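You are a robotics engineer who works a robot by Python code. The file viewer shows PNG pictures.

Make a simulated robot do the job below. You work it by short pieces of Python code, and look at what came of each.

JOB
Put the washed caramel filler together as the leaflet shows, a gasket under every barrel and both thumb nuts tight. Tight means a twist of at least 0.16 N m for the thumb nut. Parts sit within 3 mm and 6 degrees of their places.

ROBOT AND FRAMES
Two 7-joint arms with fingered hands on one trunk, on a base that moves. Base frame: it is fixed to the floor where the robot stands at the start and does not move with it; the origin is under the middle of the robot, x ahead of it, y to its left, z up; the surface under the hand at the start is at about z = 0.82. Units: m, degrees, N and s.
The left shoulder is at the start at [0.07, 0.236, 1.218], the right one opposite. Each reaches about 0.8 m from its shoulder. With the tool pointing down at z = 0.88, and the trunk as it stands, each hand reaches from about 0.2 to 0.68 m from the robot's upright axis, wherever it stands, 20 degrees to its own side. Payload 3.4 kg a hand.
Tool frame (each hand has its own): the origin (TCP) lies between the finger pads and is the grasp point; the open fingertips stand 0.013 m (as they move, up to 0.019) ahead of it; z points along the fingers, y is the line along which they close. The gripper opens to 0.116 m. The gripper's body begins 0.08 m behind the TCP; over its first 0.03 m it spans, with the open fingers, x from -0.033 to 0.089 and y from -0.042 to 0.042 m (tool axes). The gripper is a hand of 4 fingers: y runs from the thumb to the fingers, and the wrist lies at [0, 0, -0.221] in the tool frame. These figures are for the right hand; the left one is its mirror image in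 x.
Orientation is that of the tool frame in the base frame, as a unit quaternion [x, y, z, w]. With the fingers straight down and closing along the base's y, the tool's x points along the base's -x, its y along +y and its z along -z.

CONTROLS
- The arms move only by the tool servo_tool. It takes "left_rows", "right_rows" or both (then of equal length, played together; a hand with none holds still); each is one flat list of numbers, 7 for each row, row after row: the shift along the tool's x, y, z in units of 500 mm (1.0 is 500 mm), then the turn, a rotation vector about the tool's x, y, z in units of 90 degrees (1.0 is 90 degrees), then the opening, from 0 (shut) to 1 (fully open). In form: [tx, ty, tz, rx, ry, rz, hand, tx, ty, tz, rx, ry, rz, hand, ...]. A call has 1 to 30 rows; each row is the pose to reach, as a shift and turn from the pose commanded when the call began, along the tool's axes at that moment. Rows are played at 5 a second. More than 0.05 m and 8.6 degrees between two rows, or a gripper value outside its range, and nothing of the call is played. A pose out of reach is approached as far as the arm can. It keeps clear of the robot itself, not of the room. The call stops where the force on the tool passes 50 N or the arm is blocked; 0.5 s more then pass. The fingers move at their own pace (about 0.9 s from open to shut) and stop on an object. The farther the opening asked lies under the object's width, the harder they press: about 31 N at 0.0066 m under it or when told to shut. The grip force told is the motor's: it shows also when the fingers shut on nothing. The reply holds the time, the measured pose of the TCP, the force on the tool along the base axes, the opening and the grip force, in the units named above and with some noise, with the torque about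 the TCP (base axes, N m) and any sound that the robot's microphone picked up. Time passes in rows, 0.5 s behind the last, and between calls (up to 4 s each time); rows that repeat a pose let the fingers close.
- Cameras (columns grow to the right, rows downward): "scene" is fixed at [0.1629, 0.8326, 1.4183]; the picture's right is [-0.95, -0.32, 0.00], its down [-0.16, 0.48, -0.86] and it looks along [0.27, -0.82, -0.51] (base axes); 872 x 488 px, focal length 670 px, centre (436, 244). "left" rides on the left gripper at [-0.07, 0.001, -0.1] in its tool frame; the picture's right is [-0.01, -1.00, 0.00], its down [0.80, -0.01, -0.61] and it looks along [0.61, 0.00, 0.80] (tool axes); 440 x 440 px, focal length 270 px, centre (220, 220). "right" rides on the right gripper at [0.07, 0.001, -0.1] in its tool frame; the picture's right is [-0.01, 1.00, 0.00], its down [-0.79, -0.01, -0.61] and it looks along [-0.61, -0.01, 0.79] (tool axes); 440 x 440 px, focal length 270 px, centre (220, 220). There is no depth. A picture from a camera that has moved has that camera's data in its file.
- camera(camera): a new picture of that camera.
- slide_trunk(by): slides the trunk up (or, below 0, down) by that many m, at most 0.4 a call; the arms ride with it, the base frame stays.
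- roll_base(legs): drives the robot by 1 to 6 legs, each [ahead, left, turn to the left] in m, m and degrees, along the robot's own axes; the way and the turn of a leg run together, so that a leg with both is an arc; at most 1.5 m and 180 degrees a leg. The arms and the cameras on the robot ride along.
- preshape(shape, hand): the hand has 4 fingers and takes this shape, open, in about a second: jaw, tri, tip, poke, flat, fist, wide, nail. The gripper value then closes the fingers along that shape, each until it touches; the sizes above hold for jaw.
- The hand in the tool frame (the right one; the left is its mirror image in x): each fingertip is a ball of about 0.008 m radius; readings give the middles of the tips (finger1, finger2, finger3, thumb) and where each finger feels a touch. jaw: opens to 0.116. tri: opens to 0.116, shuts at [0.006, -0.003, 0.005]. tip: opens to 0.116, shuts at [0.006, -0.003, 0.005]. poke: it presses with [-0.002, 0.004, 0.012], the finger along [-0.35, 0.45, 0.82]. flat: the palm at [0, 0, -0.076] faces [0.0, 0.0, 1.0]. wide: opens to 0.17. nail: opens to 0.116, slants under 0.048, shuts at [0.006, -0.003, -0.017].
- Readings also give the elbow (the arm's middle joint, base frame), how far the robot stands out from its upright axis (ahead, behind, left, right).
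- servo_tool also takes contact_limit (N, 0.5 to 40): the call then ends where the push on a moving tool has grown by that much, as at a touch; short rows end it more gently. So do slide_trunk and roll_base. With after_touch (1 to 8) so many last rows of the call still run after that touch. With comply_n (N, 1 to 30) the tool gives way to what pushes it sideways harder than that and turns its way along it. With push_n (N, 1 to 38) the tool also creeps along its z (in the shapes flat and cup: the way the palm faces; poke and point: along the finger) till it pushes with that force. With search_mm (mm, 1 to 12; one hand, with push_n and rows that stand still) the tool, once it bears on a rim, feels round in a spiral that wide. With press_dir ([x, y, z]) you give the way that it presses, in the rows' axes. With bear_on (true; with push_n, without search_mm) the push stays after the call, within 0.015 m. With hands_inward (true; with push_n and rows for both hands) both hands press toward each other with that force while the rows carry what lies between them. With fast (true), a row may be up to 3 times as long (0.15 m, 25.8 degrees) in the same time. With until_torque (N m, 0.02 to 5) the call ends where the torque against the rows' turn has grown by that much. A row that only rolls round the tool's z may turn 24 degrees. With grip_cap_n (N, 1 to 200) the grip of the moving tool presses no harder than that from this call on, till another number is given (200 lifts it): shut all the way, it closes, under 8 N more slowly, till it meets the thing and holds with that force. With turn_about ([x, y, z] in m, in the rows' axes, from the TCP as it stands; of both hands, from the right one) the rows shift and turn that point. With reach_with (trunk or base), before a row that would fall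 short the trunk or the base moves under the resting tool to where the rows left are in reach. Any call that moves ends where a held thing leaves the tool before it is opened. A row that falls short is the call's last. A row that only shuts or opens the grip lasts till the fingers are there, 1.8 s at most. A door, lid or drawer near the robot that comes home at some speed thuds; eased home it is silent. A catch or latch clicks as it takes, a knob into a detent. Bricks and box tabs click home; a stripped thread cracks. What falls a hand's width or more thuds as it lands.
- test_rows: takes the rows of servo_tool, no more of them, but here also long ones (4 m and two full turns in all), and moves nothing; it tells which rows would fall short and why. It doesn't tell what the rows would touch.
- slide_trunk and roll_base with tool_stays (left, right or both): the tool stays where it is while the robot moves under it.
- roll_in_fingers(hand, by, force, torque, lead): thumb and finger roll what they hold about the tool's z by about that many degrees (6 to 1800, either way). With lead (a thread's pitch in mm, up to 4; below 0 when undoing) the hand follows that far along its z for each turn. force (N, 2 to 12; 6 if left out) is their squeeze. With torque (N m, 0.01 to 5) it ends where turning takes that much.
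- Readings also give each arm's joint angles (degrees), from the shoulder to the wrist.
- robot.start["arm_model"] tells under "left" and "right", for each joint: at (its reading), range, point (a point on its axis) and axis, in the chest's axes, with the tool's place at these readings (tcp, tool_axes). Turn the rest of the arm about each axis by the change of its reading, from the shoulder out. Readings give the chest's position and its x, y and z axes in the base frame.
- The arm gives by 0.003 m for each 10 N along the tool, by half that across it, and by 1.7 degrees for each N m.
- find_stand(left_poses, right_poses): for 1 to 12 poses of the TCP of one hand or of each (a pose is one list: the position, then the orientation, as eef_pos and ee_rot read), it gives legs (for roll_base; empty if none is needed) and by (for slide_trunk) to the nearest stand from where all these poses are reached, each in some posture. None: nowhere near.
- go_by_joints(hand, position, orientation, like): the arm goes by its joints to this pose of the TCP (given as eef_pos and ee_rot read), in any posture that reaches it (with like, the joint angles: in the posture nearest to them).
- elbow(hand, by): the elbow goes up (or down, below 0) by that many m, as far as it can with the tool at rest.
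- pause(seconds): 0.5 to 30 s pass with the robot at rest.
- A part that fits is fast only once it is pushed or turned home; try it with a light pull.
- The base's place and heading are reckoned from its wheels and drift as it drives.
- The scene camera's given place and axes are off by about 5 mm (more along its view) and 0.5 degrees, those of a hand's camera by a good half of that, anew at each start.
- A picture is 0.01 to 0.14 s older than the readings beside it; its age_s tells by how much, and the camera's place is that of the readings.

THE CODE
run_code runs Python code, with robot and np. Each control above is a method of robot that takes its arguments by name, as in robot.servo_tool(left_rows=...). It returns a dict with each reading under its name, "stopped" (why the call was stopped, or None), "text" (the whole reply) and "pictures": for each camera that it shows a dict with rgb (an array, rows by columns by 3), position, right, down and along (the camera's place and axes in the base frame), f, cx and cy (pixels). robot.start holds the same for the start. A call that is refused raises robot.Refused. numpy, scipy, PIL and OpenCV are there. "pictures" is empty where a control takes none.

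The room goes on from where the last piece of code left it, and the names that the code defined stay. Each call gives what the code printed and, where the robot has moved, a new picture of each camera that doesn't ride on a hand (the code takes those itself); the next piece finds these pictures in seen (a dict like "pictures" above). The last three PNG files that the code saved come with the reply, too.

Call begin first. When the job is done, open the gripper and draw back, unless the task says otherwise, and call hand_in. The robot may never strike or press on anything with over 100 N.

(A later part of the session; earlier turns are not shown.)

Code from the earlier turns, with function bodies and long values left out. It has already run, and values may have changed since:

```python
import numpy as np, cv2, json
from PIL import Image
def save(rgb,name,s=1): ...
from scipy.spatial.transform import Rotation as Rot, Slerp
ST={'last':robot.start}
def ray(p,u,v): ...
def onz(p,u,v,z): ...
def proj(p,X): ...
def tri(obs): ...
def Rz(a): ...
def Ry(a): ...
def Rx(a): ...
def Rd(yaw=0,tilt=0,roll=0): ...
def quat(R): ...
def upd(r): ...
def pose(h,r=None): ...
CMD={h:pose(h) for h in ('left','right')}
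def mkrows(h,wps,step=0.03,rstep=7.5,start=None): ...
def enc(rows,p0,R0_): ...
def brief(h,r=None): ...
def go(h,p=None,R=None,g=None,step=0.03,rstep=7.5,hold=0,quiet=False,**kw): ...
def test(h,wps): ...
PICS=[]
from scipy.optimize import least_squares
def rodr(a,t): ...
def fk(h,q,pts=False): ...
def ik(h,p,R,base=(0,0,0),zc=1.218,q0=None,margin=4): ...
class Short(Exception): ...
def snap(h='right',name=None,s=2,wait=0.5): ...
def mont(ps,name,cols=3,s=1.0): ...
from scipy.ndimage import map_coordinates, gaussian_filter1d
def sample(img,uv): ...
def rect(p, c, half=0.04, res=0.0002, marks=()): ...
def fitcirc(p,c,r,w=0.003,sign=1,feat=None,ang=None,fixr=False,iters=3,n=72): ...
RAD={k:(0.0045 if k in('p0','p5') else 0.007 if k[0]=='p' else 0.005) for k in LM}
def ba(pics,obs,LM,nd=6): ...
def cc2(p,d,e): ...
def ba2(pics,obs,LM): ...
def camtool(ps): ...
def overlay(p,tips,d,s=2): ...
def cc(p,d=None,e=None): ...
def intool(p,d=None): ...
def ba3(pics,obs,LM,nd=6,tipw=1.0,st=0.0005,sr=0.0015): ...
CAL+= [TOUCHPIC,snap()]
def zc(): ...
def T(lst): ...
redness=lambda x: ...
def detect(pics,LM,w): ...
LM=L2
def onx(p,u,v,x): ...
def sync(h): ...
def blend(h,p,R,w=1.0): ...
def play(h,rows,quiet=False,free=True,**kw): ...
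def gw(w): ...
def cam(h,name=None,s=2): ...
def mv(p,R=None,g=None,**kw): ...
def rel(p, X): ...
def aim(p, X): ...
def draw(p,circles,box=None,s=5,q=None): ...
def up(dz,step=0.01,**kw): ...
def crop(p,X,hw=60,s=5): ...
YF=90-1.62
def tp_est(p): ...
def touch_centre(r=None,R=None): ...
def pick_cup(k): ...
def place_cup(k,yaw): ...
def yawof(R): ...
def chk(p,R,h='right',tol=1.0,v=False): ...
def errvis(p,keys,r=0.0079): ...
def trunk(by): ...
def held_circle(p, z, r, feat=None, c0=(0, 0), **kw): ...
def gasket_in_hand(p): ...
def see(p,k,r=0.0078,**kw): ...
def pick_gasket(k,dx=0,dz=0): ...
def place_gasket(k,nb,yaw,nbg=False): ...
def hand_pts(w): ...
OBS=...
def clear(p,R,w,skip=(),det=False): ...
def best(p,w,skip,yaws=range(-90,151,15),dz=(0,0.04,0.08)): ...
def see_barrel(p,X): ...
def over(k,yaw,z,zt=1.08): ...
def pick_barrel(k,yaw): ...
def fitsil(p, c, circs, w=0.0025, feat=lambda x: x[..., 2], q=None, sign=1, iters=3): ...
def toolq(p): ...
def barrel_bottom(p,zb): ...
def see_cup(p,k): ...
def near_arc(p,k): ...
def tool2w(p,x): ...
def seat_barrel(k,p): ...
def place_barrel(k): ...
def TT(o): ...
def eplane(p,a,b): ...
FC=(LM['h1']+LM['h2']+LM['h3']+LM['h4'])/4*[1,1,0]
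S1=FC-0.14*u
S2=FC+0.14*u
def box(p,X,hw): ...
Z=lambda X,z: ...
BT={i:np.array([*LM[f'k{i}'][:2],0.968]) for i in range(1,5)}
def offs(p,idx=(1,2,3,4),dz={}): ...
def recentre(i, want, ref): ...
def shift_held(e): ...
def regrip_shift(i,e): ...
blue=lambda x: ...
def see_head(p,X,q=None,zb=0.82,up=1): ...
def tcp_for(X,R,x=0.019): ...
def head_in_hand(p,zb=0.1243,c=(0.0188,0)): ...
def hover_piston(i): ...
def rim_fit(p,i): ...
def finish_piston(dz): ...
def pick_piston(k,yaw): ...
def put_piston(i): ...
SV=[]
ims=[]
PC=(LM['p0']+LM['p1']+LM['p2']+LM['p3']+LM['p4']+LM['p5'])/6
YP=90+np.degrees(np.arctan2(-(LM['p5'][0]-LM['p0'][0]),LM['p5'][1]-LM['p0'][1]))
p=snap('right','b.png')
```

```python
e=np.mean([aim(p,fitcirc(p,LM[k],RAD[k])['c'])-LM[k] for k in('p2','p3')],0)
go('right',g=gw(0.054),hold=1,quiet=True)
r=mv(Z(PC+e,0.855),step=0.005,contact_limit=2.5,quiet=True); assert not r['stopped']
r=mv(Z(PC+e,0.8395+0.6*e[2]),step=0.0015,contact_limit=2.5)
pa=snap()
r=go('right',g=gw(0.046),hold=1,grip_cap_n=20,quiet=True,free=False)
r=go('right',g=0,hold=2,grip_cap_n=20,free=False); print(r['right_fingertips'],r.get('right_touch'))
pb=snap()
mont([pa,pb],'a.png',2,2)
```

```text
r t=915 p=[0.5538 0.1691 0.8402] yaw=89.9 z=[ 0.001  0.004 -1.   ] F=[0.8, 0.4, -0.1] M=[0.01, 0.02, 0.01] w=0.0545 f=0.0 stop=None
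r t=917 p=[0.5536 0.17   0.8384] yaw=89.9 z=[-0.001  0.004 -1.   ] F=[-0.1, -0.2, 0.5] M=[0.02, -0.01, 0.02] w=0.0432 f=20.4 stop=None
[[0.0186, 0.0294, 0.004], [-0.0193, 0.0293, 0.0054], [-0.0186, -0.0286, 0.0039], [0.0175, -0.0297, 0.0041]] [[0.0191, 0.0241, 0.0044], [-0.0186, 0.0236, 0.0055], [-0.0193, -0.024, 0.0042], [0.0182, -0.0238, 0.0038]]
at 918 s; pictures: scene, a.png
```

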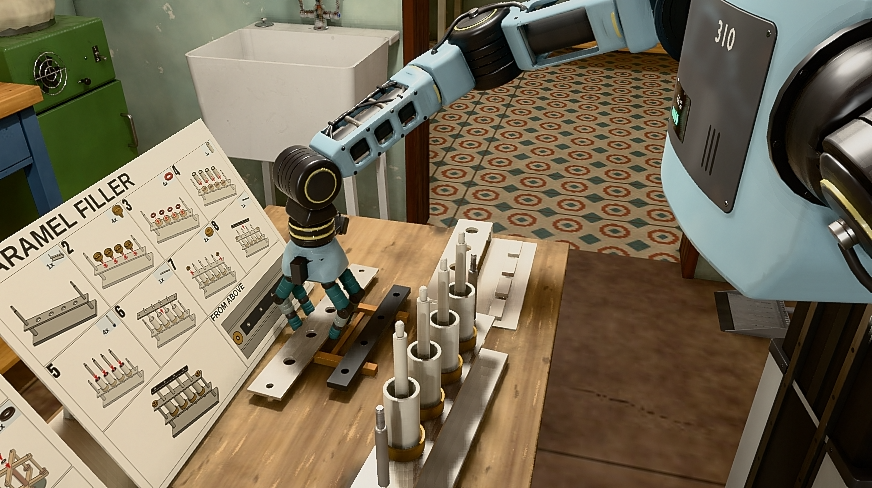

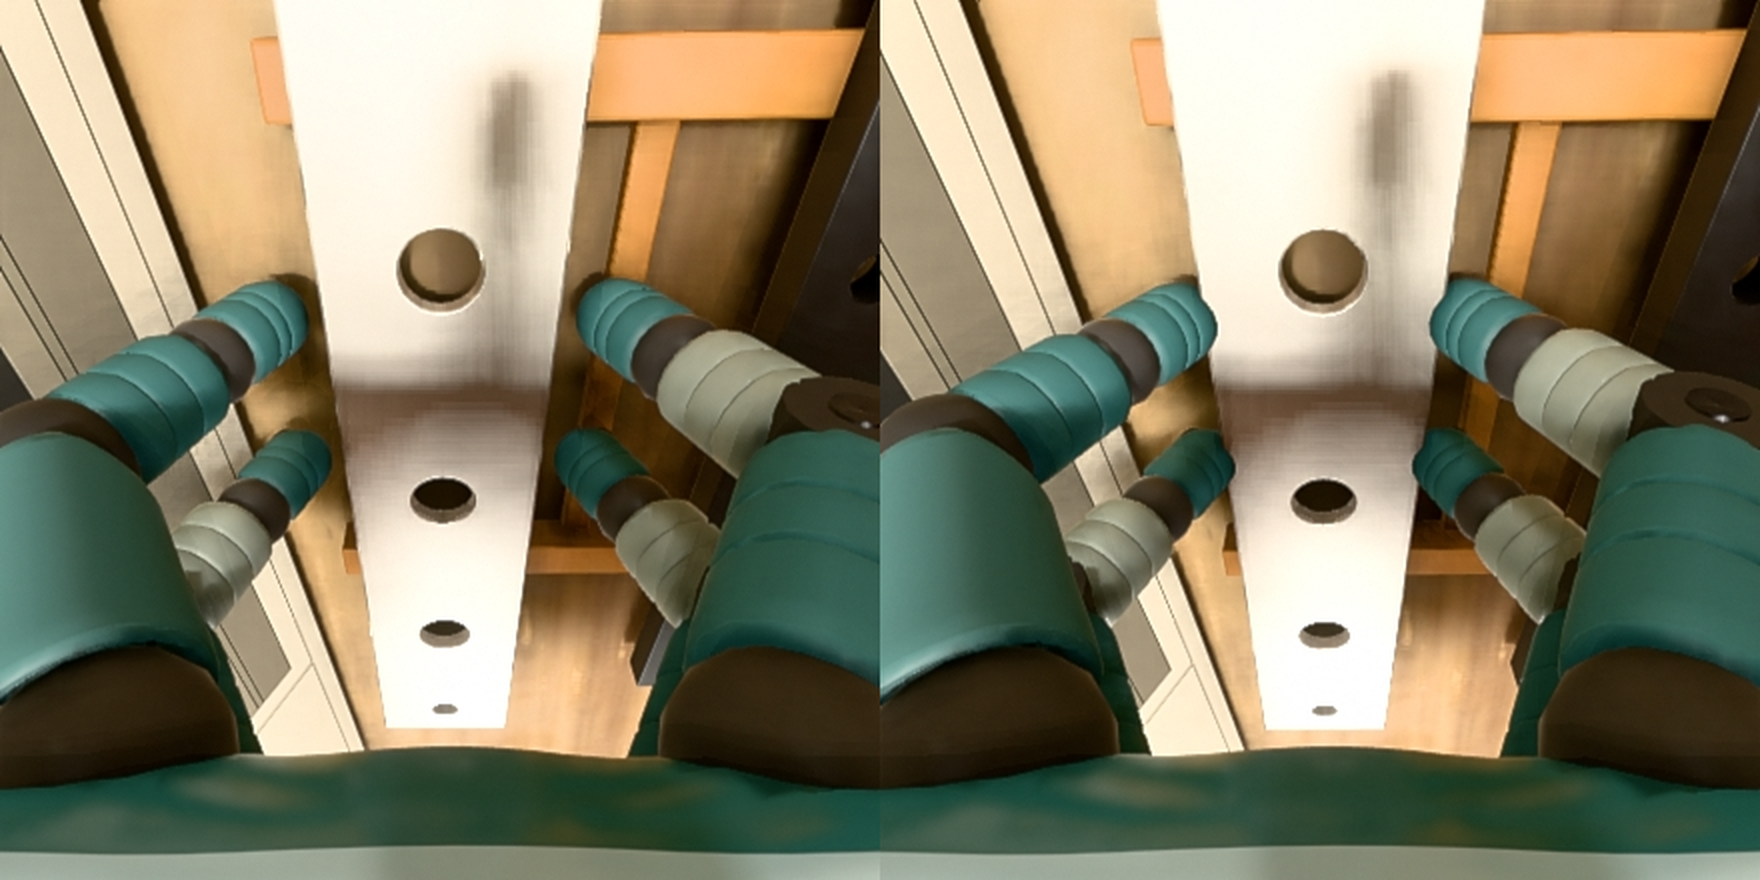

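```python
def model_pts(holes,hw,hl,xs):
    P_=[];N_=[]
    for x,r in holes:
        for t in np.linspace(0,2*np.pi,36,endpoint=False):
            n=np.array([np.cos(t),np.sin(t),0]); P_.append(np.array([x,0,0])+r*n); N_.append(n)
    for x in xs:
        for s in(1,-1): P_.append([x,s*hw,0]); N_.append([0,s,0])
    for y in np.linspace(-hw*0.8,hw*0.8,12): P_.append([-hl,y,0]); N_.append([-1,0,0])
    return np.array(P_,float),np.array(N_,float)
def fitmodel(p,q,M,x0,w=(4,2.5,1.5),prior=(0.003,0.003,0.002,0.03,0.03,0.03)):
    P_,N_=M; x=np.array(x0,float); x00=x.copy()
    tf=lambda x,P:P@Rot.from_rotvec(x[3:]).as_matrix().T+x[:3]
    for ww in w:
        uv=proj(q,tf(x,P_)); t3=np.cross(N_,[0,0,1]); tg=proj(q,tf(x,P_+1e-4*t3))-uv; n=np.stack([tg[:,1],-tg[:,0]],1); n/=np.linalg.norm(n,axis=1)[:,None]
        s=np.linspace(-ww,ww,41); I=sample(p['rgb'],uv[:,None,:]+n[:,None,:]*s[None,:,None])
        G=np.linalg.norm(gaussian_filter1d(I,0.5/(s[1]-s[0]),axis=1,order=1,mode='nearest'),axis=2)/(s[1]-s[0]); k=G.argmax(1)
        ok=(k>0)&(k<40)&(G.max(1)>12)&(uv.min(1)>2)&(uv[:,1]<370); E=uv+n*s[k][:,None]
        f=lambda x:np.r_[((proj(q,tf(x,P_))-E)*n).sum(1)[ok]/0.4,(x-x00)/prior]
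        sol=least_squares(f,x,loss='cauchy',x_scale=0.001); x=sol.x
    return x,round(float((np.abs(sol.fun[:-6])<1.5).sum()/len(P_)),2),proj(q,tf(x,P_))
def showpts(p,uv,s=3,box=(110,0,330,380)):
    im=np.array(Image.fromarray(p['rgb']).crop(box).resize(((box[2]-box[0])*s,(box[3]-box[1])*s),Image.LANCZOS))
    for u,v in (uv-box[:2])*s: cv2.circle(im,(int(u),int(v)),1,(0,200,0),-1)
    return im
MP=model_pts([(0.03,0.00785),(-0.03,0.00785),(-0.09,0.00785),(-0.14,0.0044)],0.024,0.156,list(np.arange(0.032,0.064,0.002))+list(np.arange(-0.15,-0.04,0.005))+[-0.004,0,0.004])
def plate_in_hand(p,x0=None,M=None):
    x,inl,uv=fitmodel(p,intool(p),M or MP,x0 if x0 is not None else [0,0,0.002,0,0,0]); print('plate',np.round(x[:3]*1000,2),np.round(np.degrees(x[3:]),2),inl); return x,uv
x,uv=plate_in_hand(pb); im1=showpts(pb,uv)
r=up(0.012,0.003); pc=snap(); x,uv=plate_in_hand(pc,x); print(ST['last']['right_mean force'],r.get('right_touch'))
save(np.hstack([im1,showpts(pc,uv)]),'a.png')
```

```text
plate [-1.86 -0.2   3.19] [-0.05 -0.08 -0.09] 0.71
r t=919 p=[0.5537 0.1704 0.8532] yaw=89.9 z=[ 0.001  0.004 -1.   ] F=[0.0, 0.2, -1.4] M=[-0.02, -0.01, 0.01] w=0.0432 f=20.2 stop=None
plate [-1.84 -0.16  3.17] [ 0.36  0.1  -0.09] 0.7
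[0.3, -0.28, -1.64] [[0.0187, 0.0231, 0.0041], [-0.0197, 0.0242, 0.0049], [-0.0187, -0.0249, 0.0052], [0.0179, -0.0241, 0.0031]]
at 920 s; pictures: scene, a.png
```

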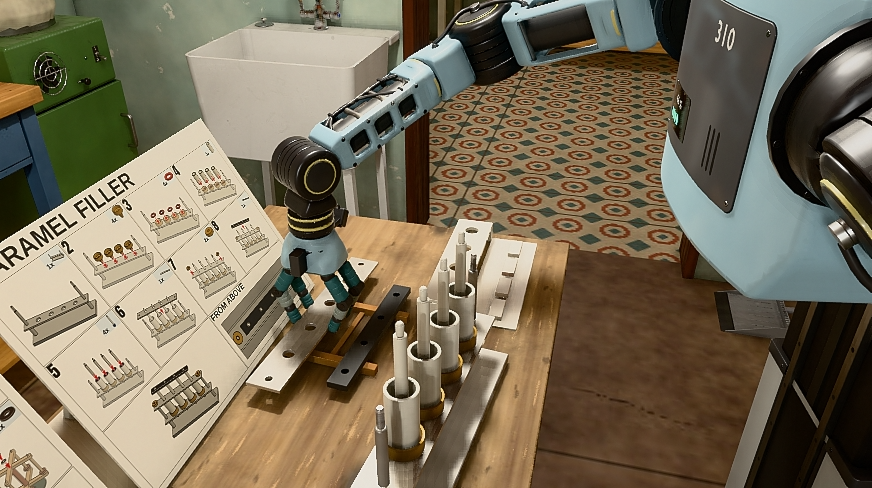

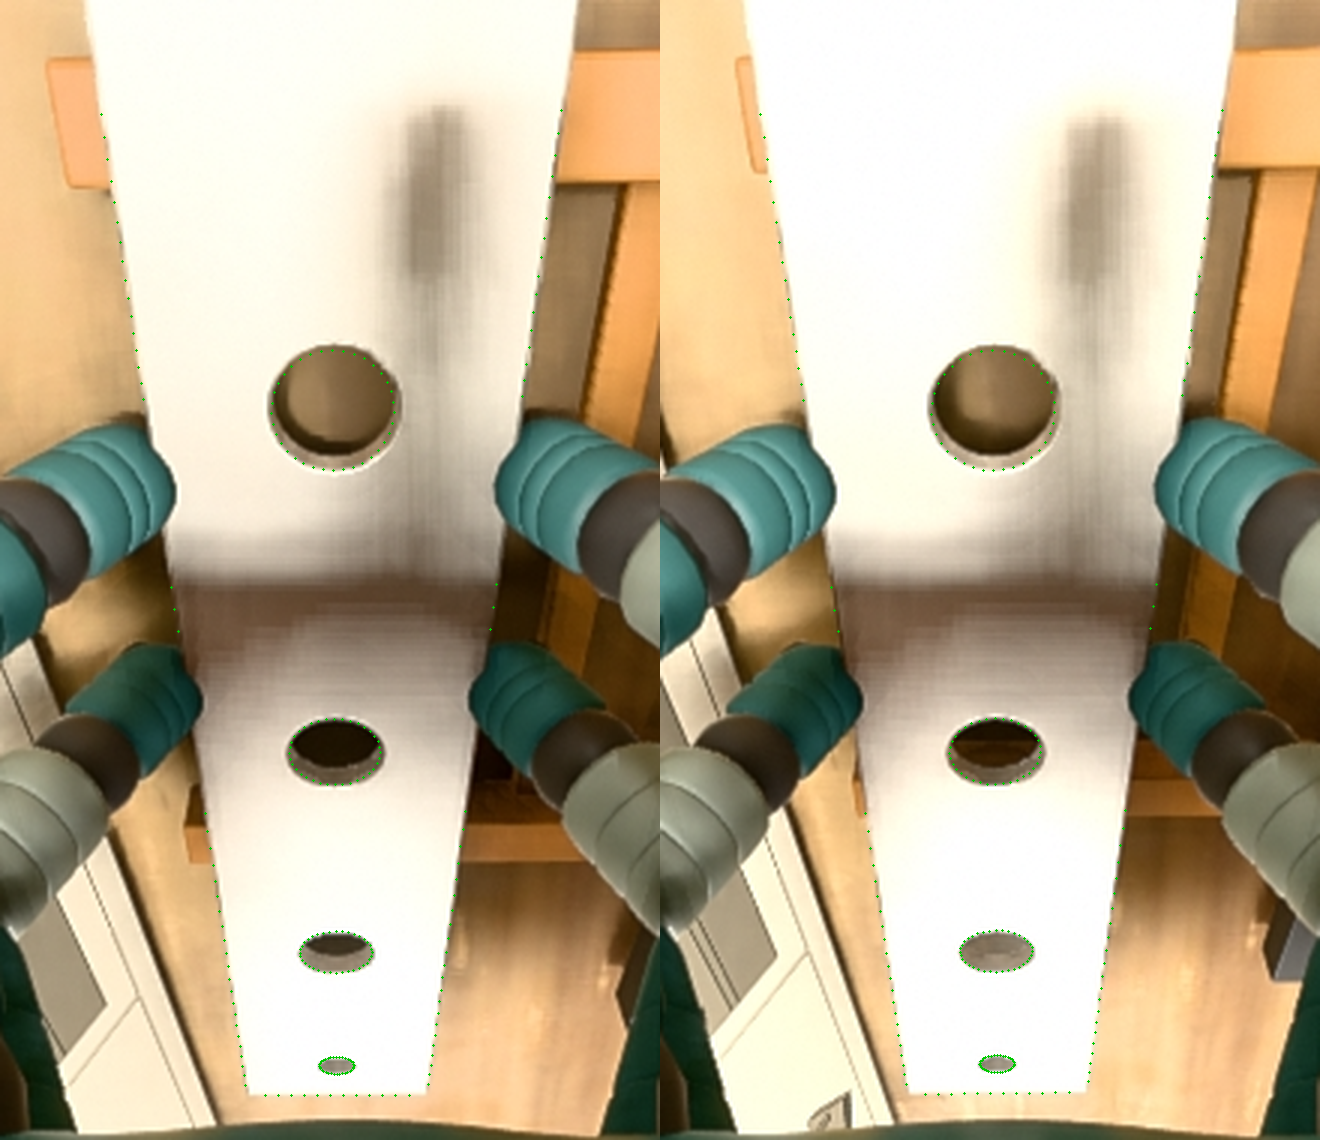

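```python
XP=x.copy()
mv(Z(CMD['right'][0],0.90),step=0.01,quiet=True)
mv([0.52,0.20,1.085],step=0.015,quiet=True)
R=Rd(YF+0.09); T0=FC+[0.0008,-0.0008,0]-R@np.array([-0.0015,-0.0002,0])
mv(Z(T0,1.085)+[0.05,0,0],R,step=0.015,quiet=True)
mv(Z(T0,1.075)+[0.045,0,0],R,step=0.005,quiet=True)
pa=snap(); x,uv=plate_in_hand(pa,XP); print(offs(pa))
mv(Z(T0,1.075),step=0.008,quiet=True)
mv(Z(T0,1.058),step=0.004,quiet=True)
pb=snap(); x,uv=plate_in_hand(pb,XP)
mont([pa,pb],'a.png',2,2)
```

```text
plate [-1.73  0.05  2.98] [0.92 0.15 0.04] 0.69
{}
plate [-1.96  0.1   3.39] [1.4  0.01 0.07] 0.76
at 933 s; pictures: scene, a.png
```

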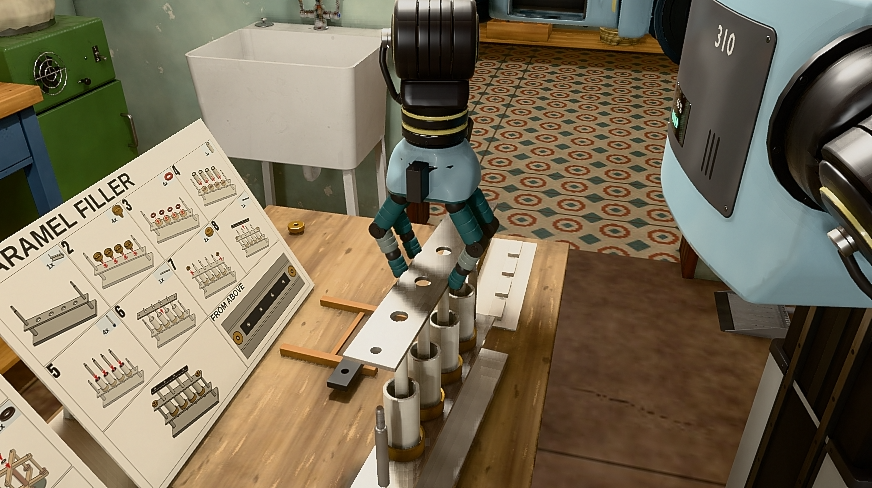

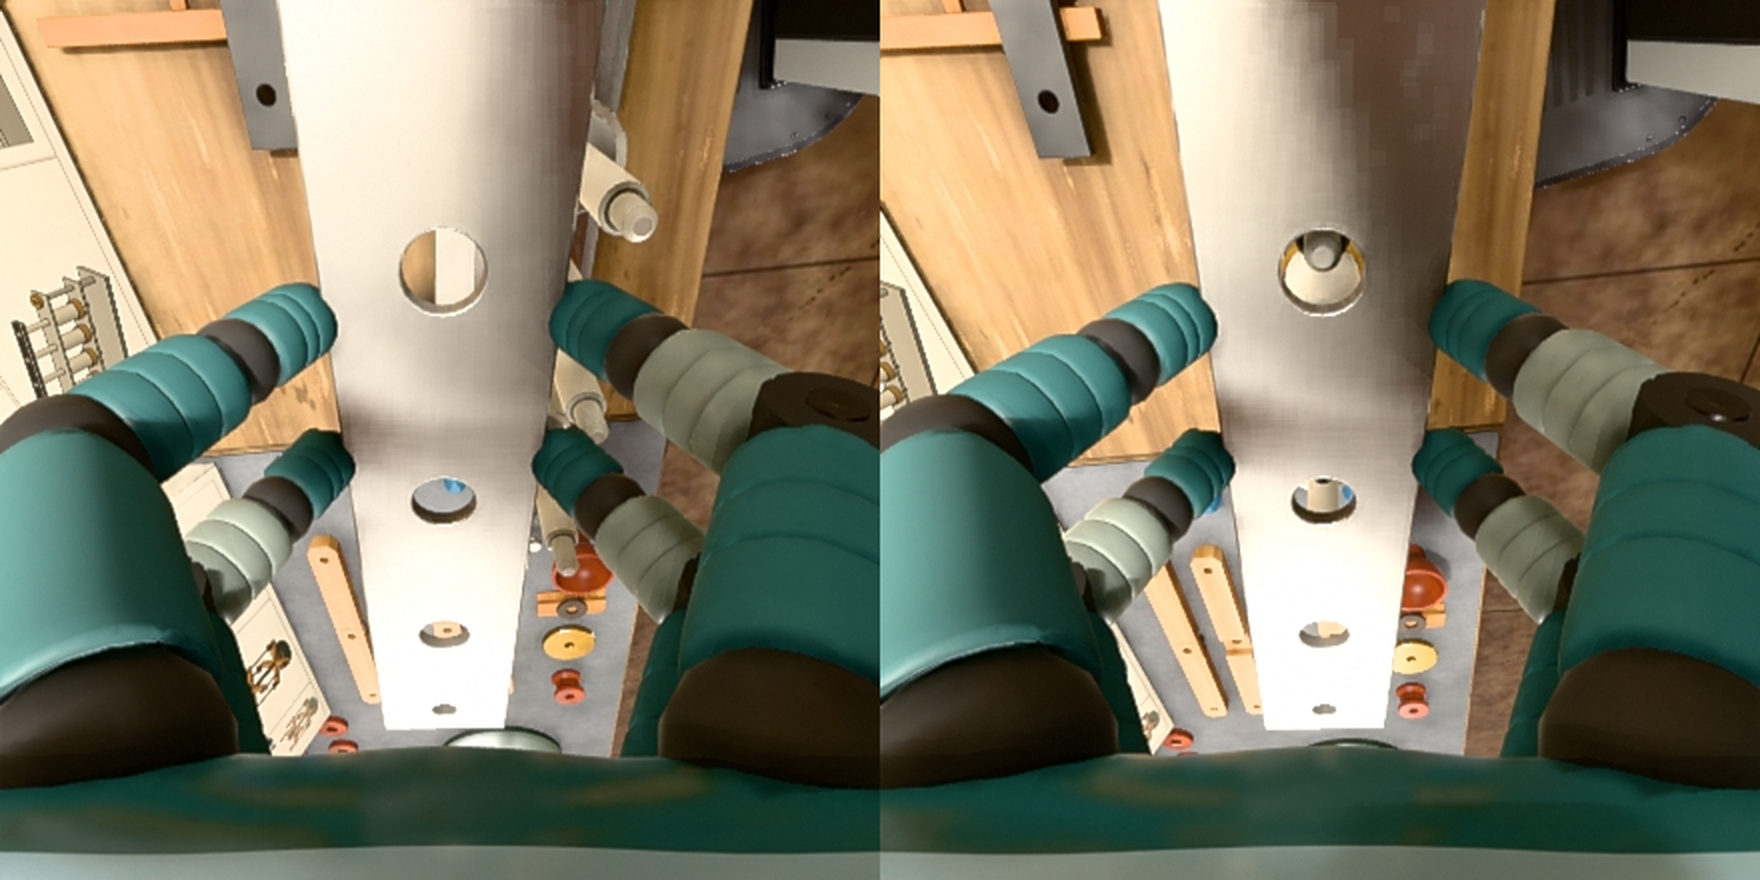

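```python
r=go('right',Z(CMD['right'][0],1.0425),step=0.0015,contact_limit=2,free=False)
p=snap(); x,uv=plate_in_hand(p,XP)
cc(p); t,Rr=p['est']; Rp=Rr@Rot.from_rotvec(x[3:]).as_matrix(); o=t+Rr@x[:3]
H={i:o+Rp@np.array([xx,0,0]) for i,xx in zip((1,2,3,4),(0.09,0.03,-0.03,-0.09))}; print(H)
ims=[draw(p,[(H[i],0.0079),(Z(H[i],1.033),0.0065),(Z(H[i],1.046),0.002),(Z(H[i],1.042),0.0042)],box=box(p,H[i],30),s=10) for i in(2,3,4)]
mont(ims,'a.png',3); save(crop(cam('scene'),[0.34,0.33,1.04],75,8),'b.png')
```

```text
r t=936 p=[0.339  0.3025 1.0421] yaw=88.4 z=[ 0.001 -0.004 -1.   ] F=[-0.4, 0.4, -2.3] M=[0.0, -0.01, 0.0] w=0.0432 f=20.1 stop=None
plate [-2.1  -0.13  3.49] [ 0.46  0.08 -0.12] 0.73
{1: array([0.3373, 0.2144, 1.0393]), 2: array([0.3388, 0.2744, 1.0391]), 3: array([0.3404, 0.3344, 1.0389]), 4: array([0.342 , 0.3943, 1.0387])}
at 936 s; pictures: scene, a.png, b.png
```

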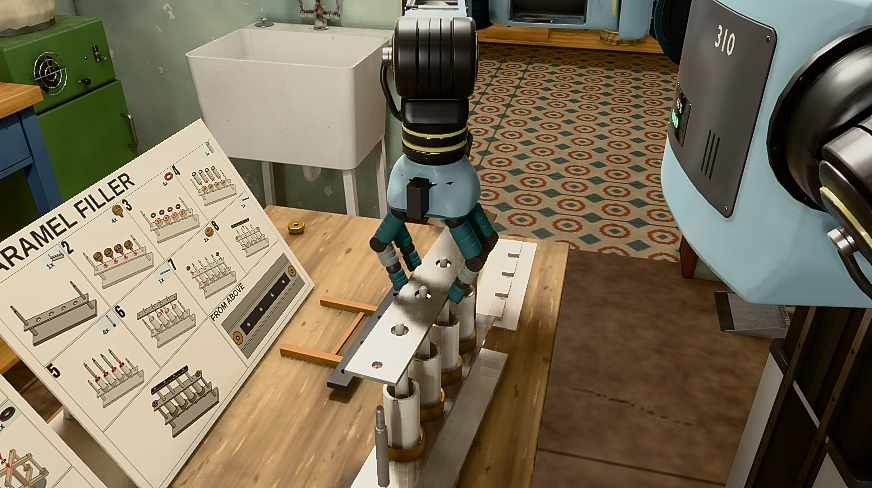

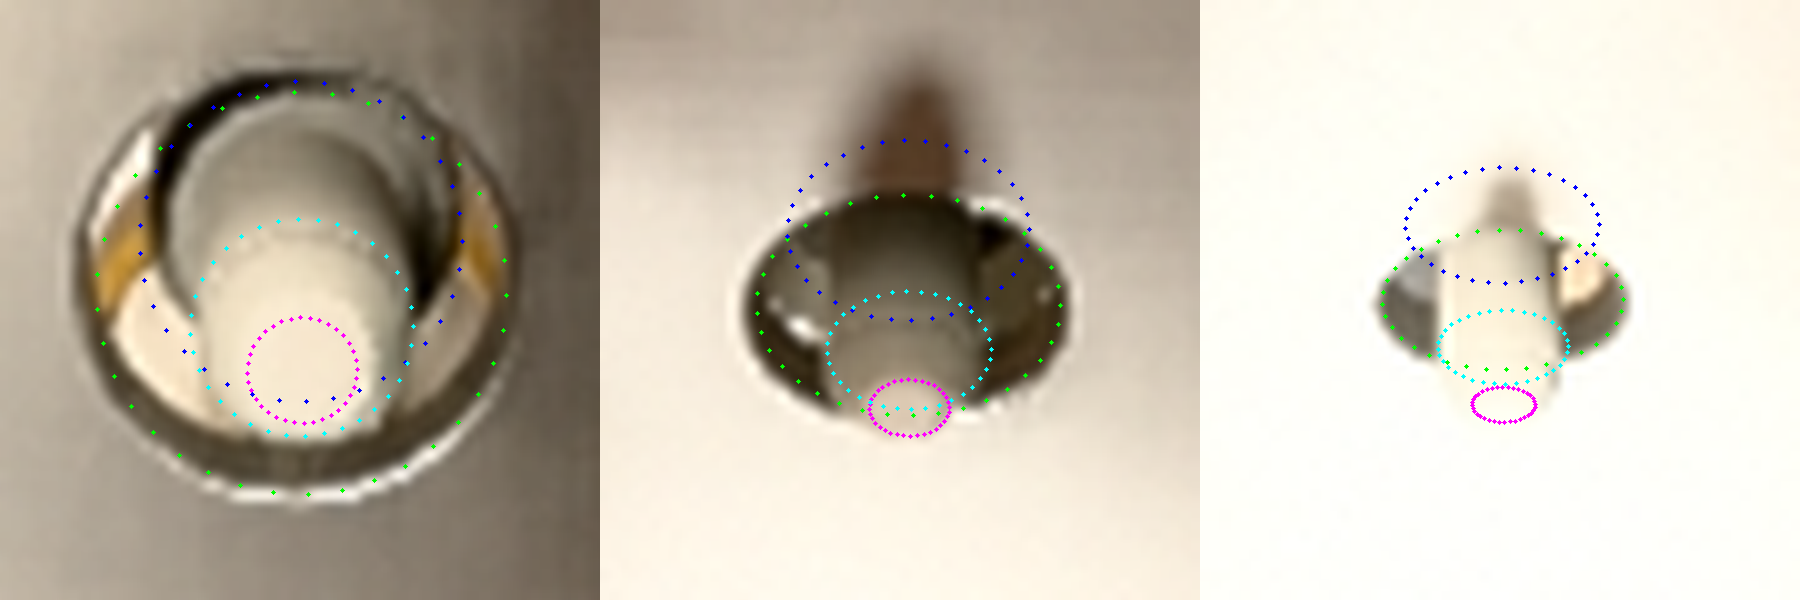

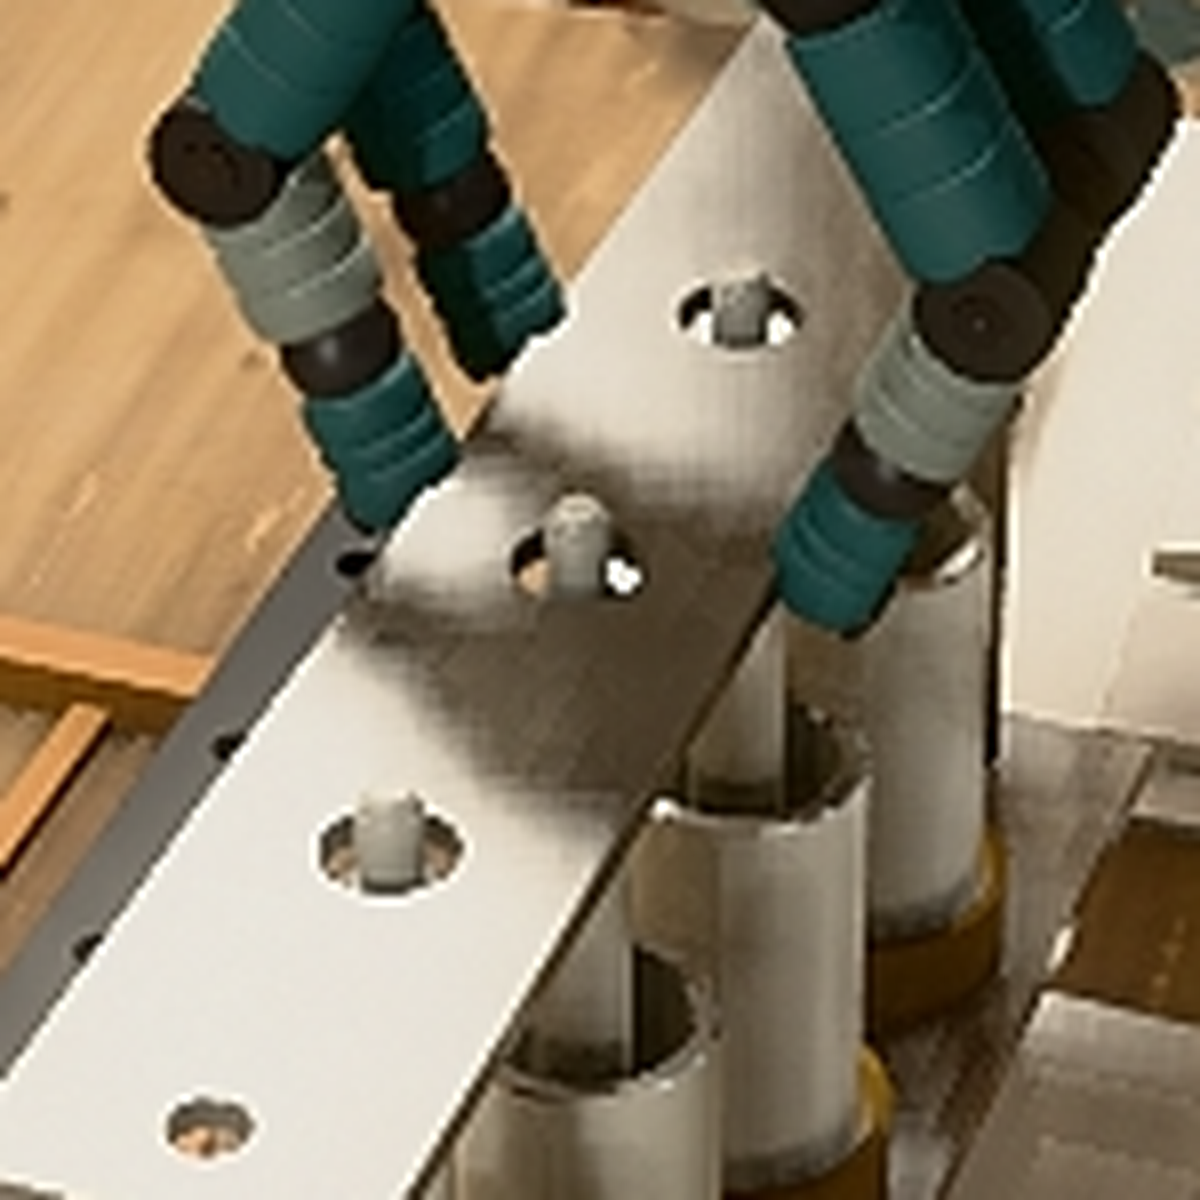

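```python
c=CMD['right'][0]+[0.0002,-0.0002,0]
r=go('right',Z(c,1.030),step=0.001,contact_limit=2,free=False)
assert not r['stopped']
r=go('right',Z(c+[-0.0008,0.0002,0],0.9995),step=0.003,contact_limit=2.5,free=False)
p=snap(); x,uv=plate_in_hand(p,XP)
cc(p); t,Rr=p['est']; Rp=Rr@Rot.from_rotvec(x[3:]).as_matrix(); o=t+Rr@x[:3]
print(o+Rp@[0.14,0,0]-S1,o+Rp@[-0.14,0,0]-S2)
save(p['rgb'],'a.png',2); sc=cam('scene'); save(np.hstack([crop(sc,Z(S2,0.99),30,12),crop(sc,Z(S1,0.99),30,12)]),'b.png')
```

```text
r t=939 p=[0.3395 0.3028 1.0302] yaw=88.4 z=[ 0.001 -0.004 -1.   ] F=[-0.4, 0.3, -1.2] M=[-0.01, 0.01, -0.01] w=0.0432 f=20.0 stop=None
r t=942 p=[0.3385 0.3018 1.0008] yaw=88.4 z=[ 0.001 -0.004 -1.   ] F=[-0.5, 0.4, -1.3] M=[-0.02, -0.01, -0.01] w=0.0432 f=19.8 stop=None
plate [-1.1  -0.17  3.13] [-0.47  0.1  -0.13] 0.46
[ 0.0002 -0.0013  0.9977] [-0.0003 -0.0013  0.9964]
at 942 s; pictures: scene, a.png, b.png
```

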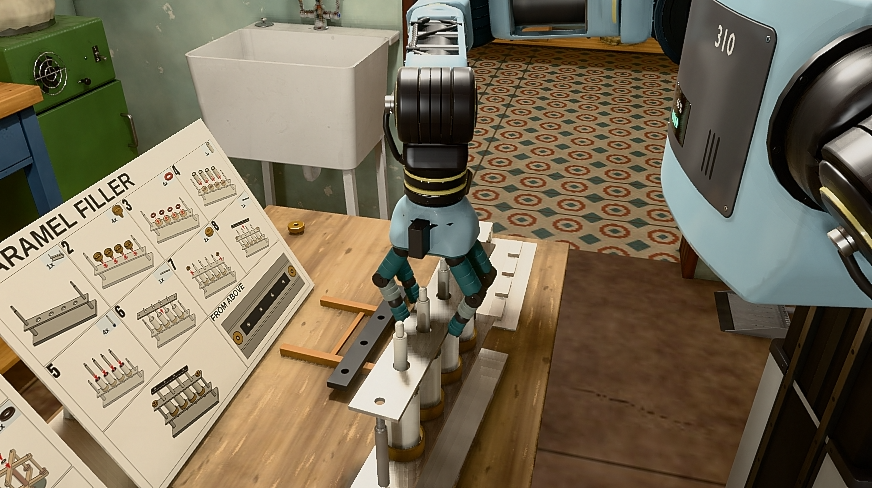

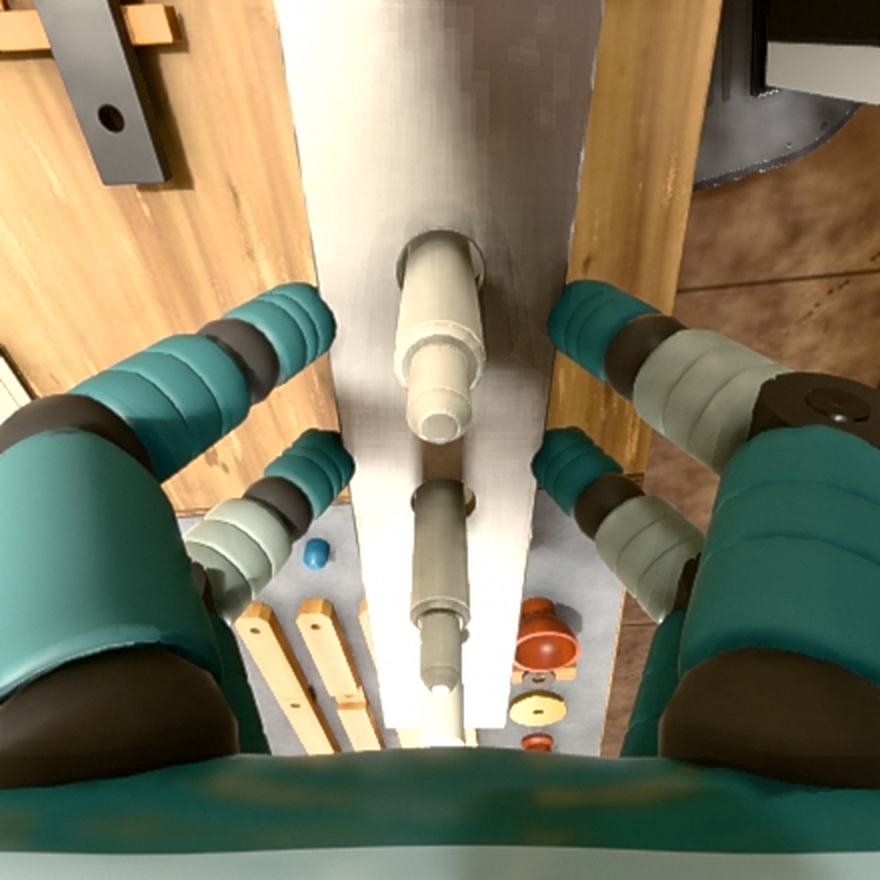

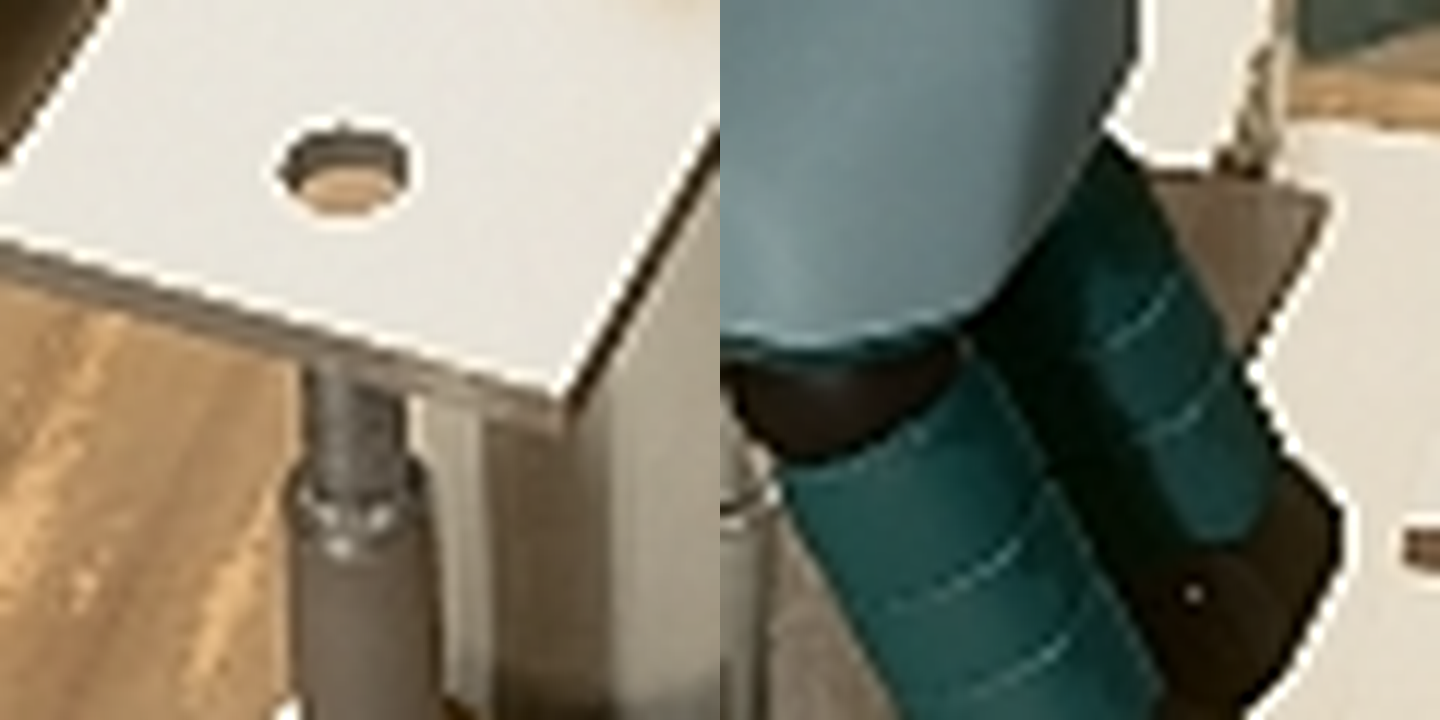

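```python
c=CMD['right'][0]+[0,0.0005,0]
r=go('right',Z(c,0.987),step=0.0008,contact_limit=1.5,free=False)
p=snap(); x,uv=plate_in_hand(p,XP); print(ST['last']['right_mean force'],ST['last']['right_moment'])
save(p['rgb'],'a.png',2); sc=cam('scene'); save(crop(sc,Z(S2,0.99),40,10),'b.png')
```

```text
r t=946 p=[0.3388 0.302  0.9879] yaw=88.4 z=[ 0.001 -0.004 -1.   ] F=[-0.1, -0.7, -2.0] M=[0.02, 0.03, 0.03] w=0.0432 f=19.9 stop=None
plate [-3.49 -0.22  4.27] [ 0.27  0.06 -0.22] 0.41
[0.06, -0.01, -1.64] [0.04, -0.01, 0.0]
at 946 s; pictures: scene, a.png, b.png
```

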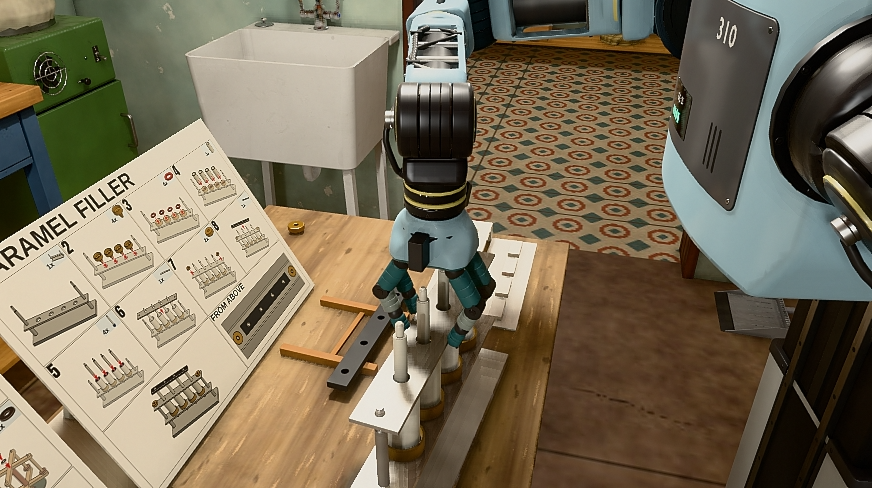

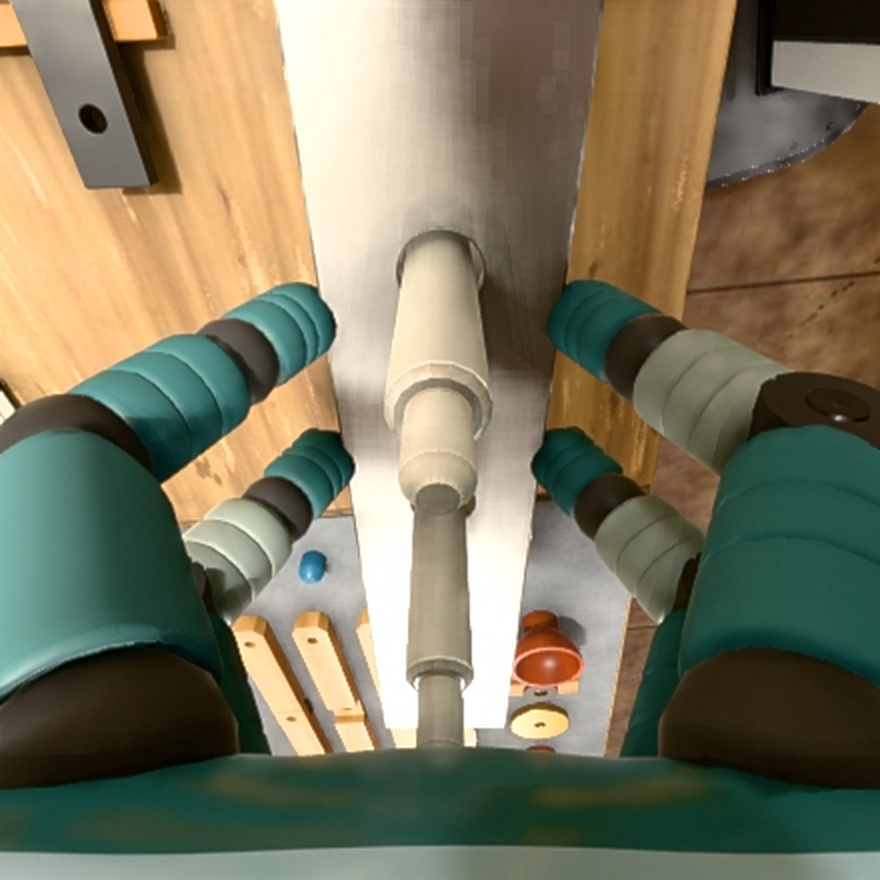

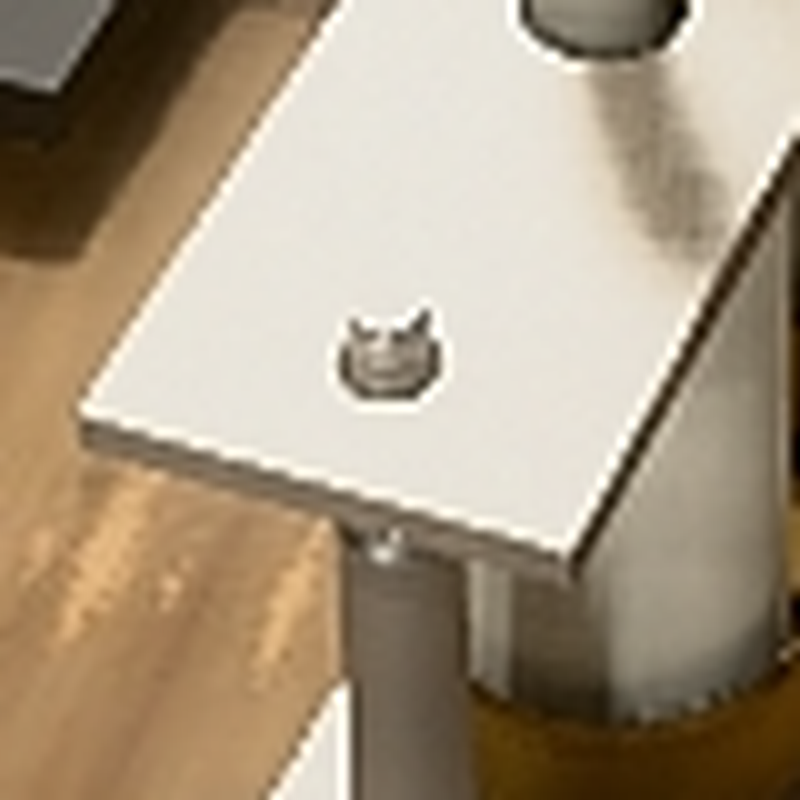

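```python
c=CMD['right'][0]
r=go('right',Z(c,0.973),step=0.0008,contact_limit=2,free=False)
r=upd(robot.pause(seconds=0.5)); print(r['right_mean force'],r.get('right_touch'),CMD['right'][0])
go('right',g=gw(0.062),hold=2,quiet=True)
up(0.03,0.006,quiet=True); mv(Z(CMD['right'][0],1.10),step=0.015,quiet=True)
OBS['PL']=(*FC[:2],0.001,0.972)
SV=[]
for p,y,t in [([0.345,0.22,1.10],88,8),([0.345,0.305,1.12],0,0),([0.34,0.39,1.10],-88,8)]:
    mv(p,Rd(y,t),0.8,quiet=True); SV.append(snap())
mont(SV,'a.png',3,1.5)
```

```text
r t=950 p=[0.338  0.3021 0.9748] yaw=88.2 z=[ 0.003 -0.003 -1.   ] F=[0.4, -0.7, 0.1] M=[0.0, 0.03, -0.05] w=0.0388 f=20.2 stop=stopped in row 18 (right hand): the force on the tool changed by as much as was asked; the commanded pose now lies on the row's line, as far along as the tool got
[-0.26, -0.15, -0.67] [[0.0202, 0.024, 0.0031], [-0.0193, 0.0246, 0.0038], [-0.0192, -0.024, 0.0034], [0.0177, -0.0254, 0.0035]] [0.3389 0.3026 0.9748]
at 965 s; pictures: scene, a.png
```

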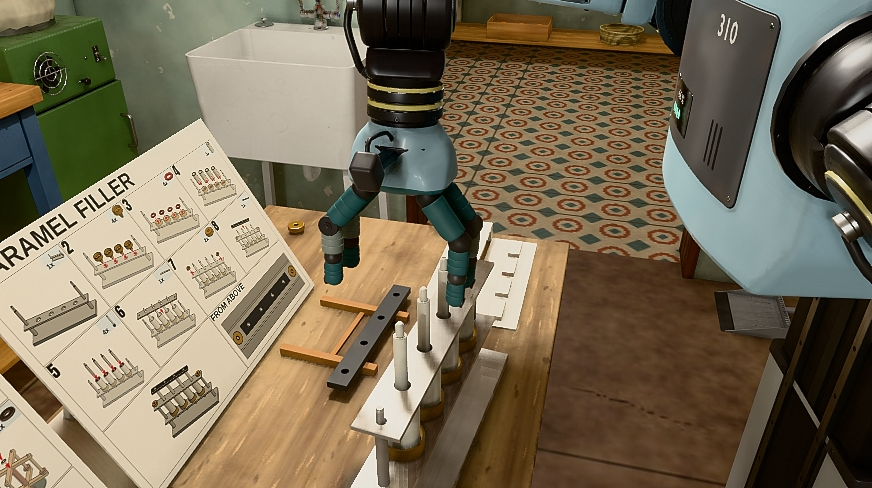

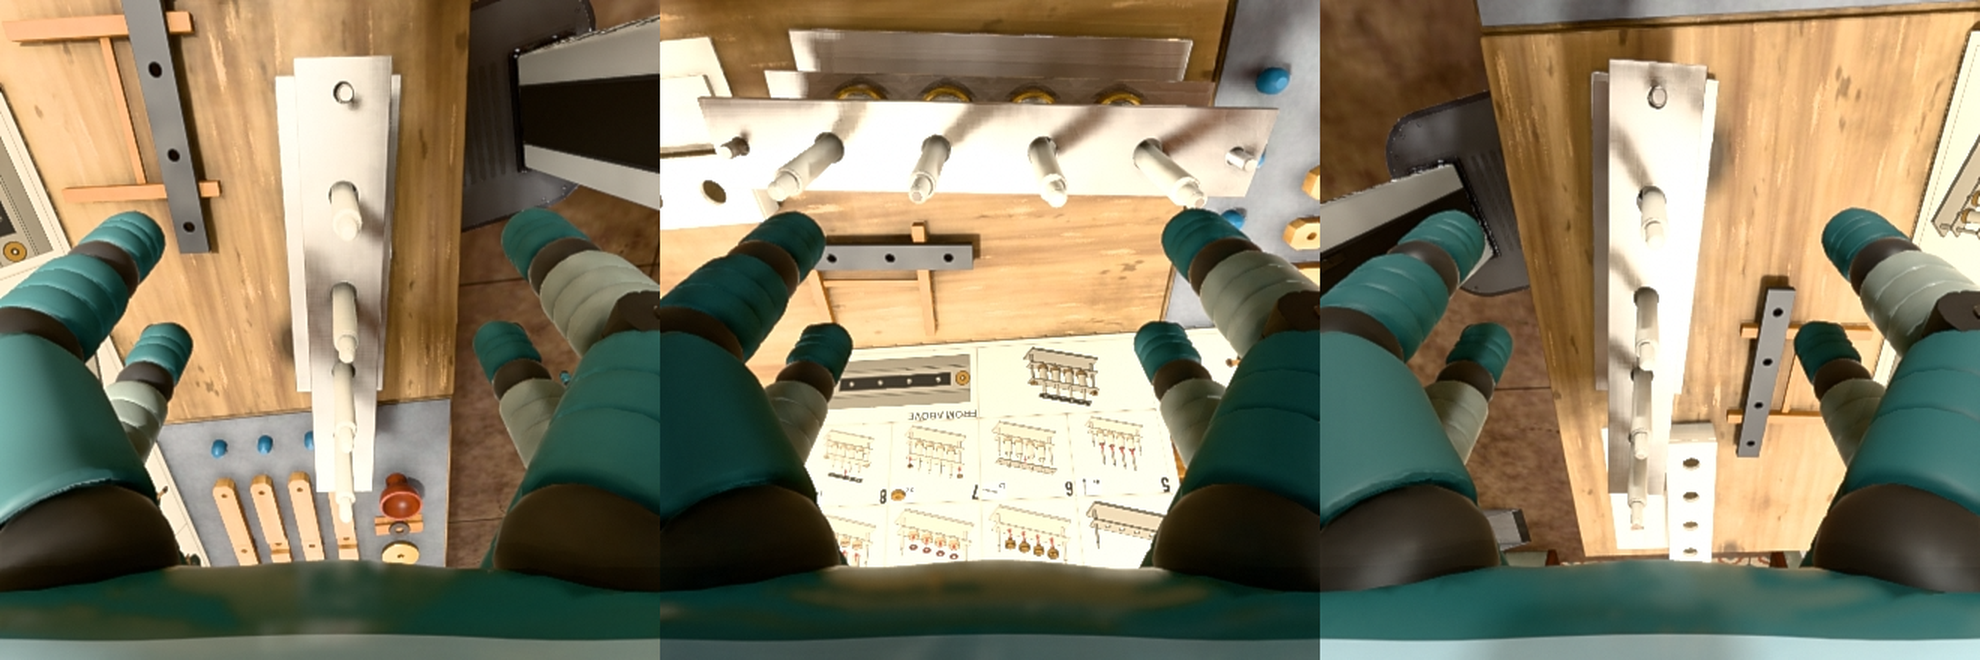

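```python
N1=np.array([0.7304,-0.0756,0.83]); N2=np.array([0.6966,0.0504,0.83])
cands=[p for p in PICS if p['cam']=='right' and p['id']>15]
def vis(X):
    out=[]
    for p in cands:
        q=cc(p); uv=proj(q,X); d=np.linalg.norm(X-q['position'])
        if (X-q['position'])@q['along']>0 and 25<uv[0]<415 and 25<uv[1]<350:
            col=p['rgb'][int(uv[1])-6:int(uv[1])+7,int(uv[0])-6:int(uv[0])+7].reshape(-1,3).astype(float)
            if np.mean((col[:,0]-col[:,2])>70)>0.6: out.append((round(d,3),p['id'],round(np.degrees(np.arccos((q['position']-X)[2]/d)))))
    return sorted(out)
v1=vis(N1); v2=vis(N2); print(v1[:12],v2[:12])
sel=[(v1[0][1],N1),(v1[2][1],N1),(max(v1[:14],key=lambda a:a[2])[1],N1),(v2[0][1],N2),(v2[1][1],N2),(max(v2[:12],key=lambda a:a[2])[1],N2)]
mont([draw(PICS[i],[(Z(N,0.83),0.014),(Z(N,0.824),0.014)],box=box(PICS[i],N,30),s=9) for i,N in sel],'a.png',3)
save(crop(seen['scene']|{'cam':'scene'},N1,25,16),'b.png')
```

```text
[(np.float64(0.234), 181, 25), (np.float64(0.234), 182, 25), (np.float64(0.235), 180, 25), (np.float64(0.248), 183, 24), (np.float64(0.256), 170, 34), (np.float64(0.257), 168, 34), (np.float64(0.257), 169, 34), (np.float64(0.257), 171, 34), (np.float64(0.269), 172, 32), (np.float64(0.285), 179, 20), (np.float64(0.305), 167, 28), (np.float64(0.309), 116, 21)] [(np.float64(0.272), 124, 22), (np.float64(0.28), 168, 41), (np.float64(0.28), 170, 41), (np.float64(0.281), 169, 41), (np.float64(0.289), 180, 43), (np.float64(0.289), 181, 43), (np.float64(0.308), 119, 61), (np.float64(0.314), 115, 23), (np.float64(0.331), 118, 54), (np.float64(0.332), 179, 36), (np.float64(0.336), 116, 31), (np.float64(0.363), 127, 16)]
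at 965 s; pictures: a.png, b.png
```

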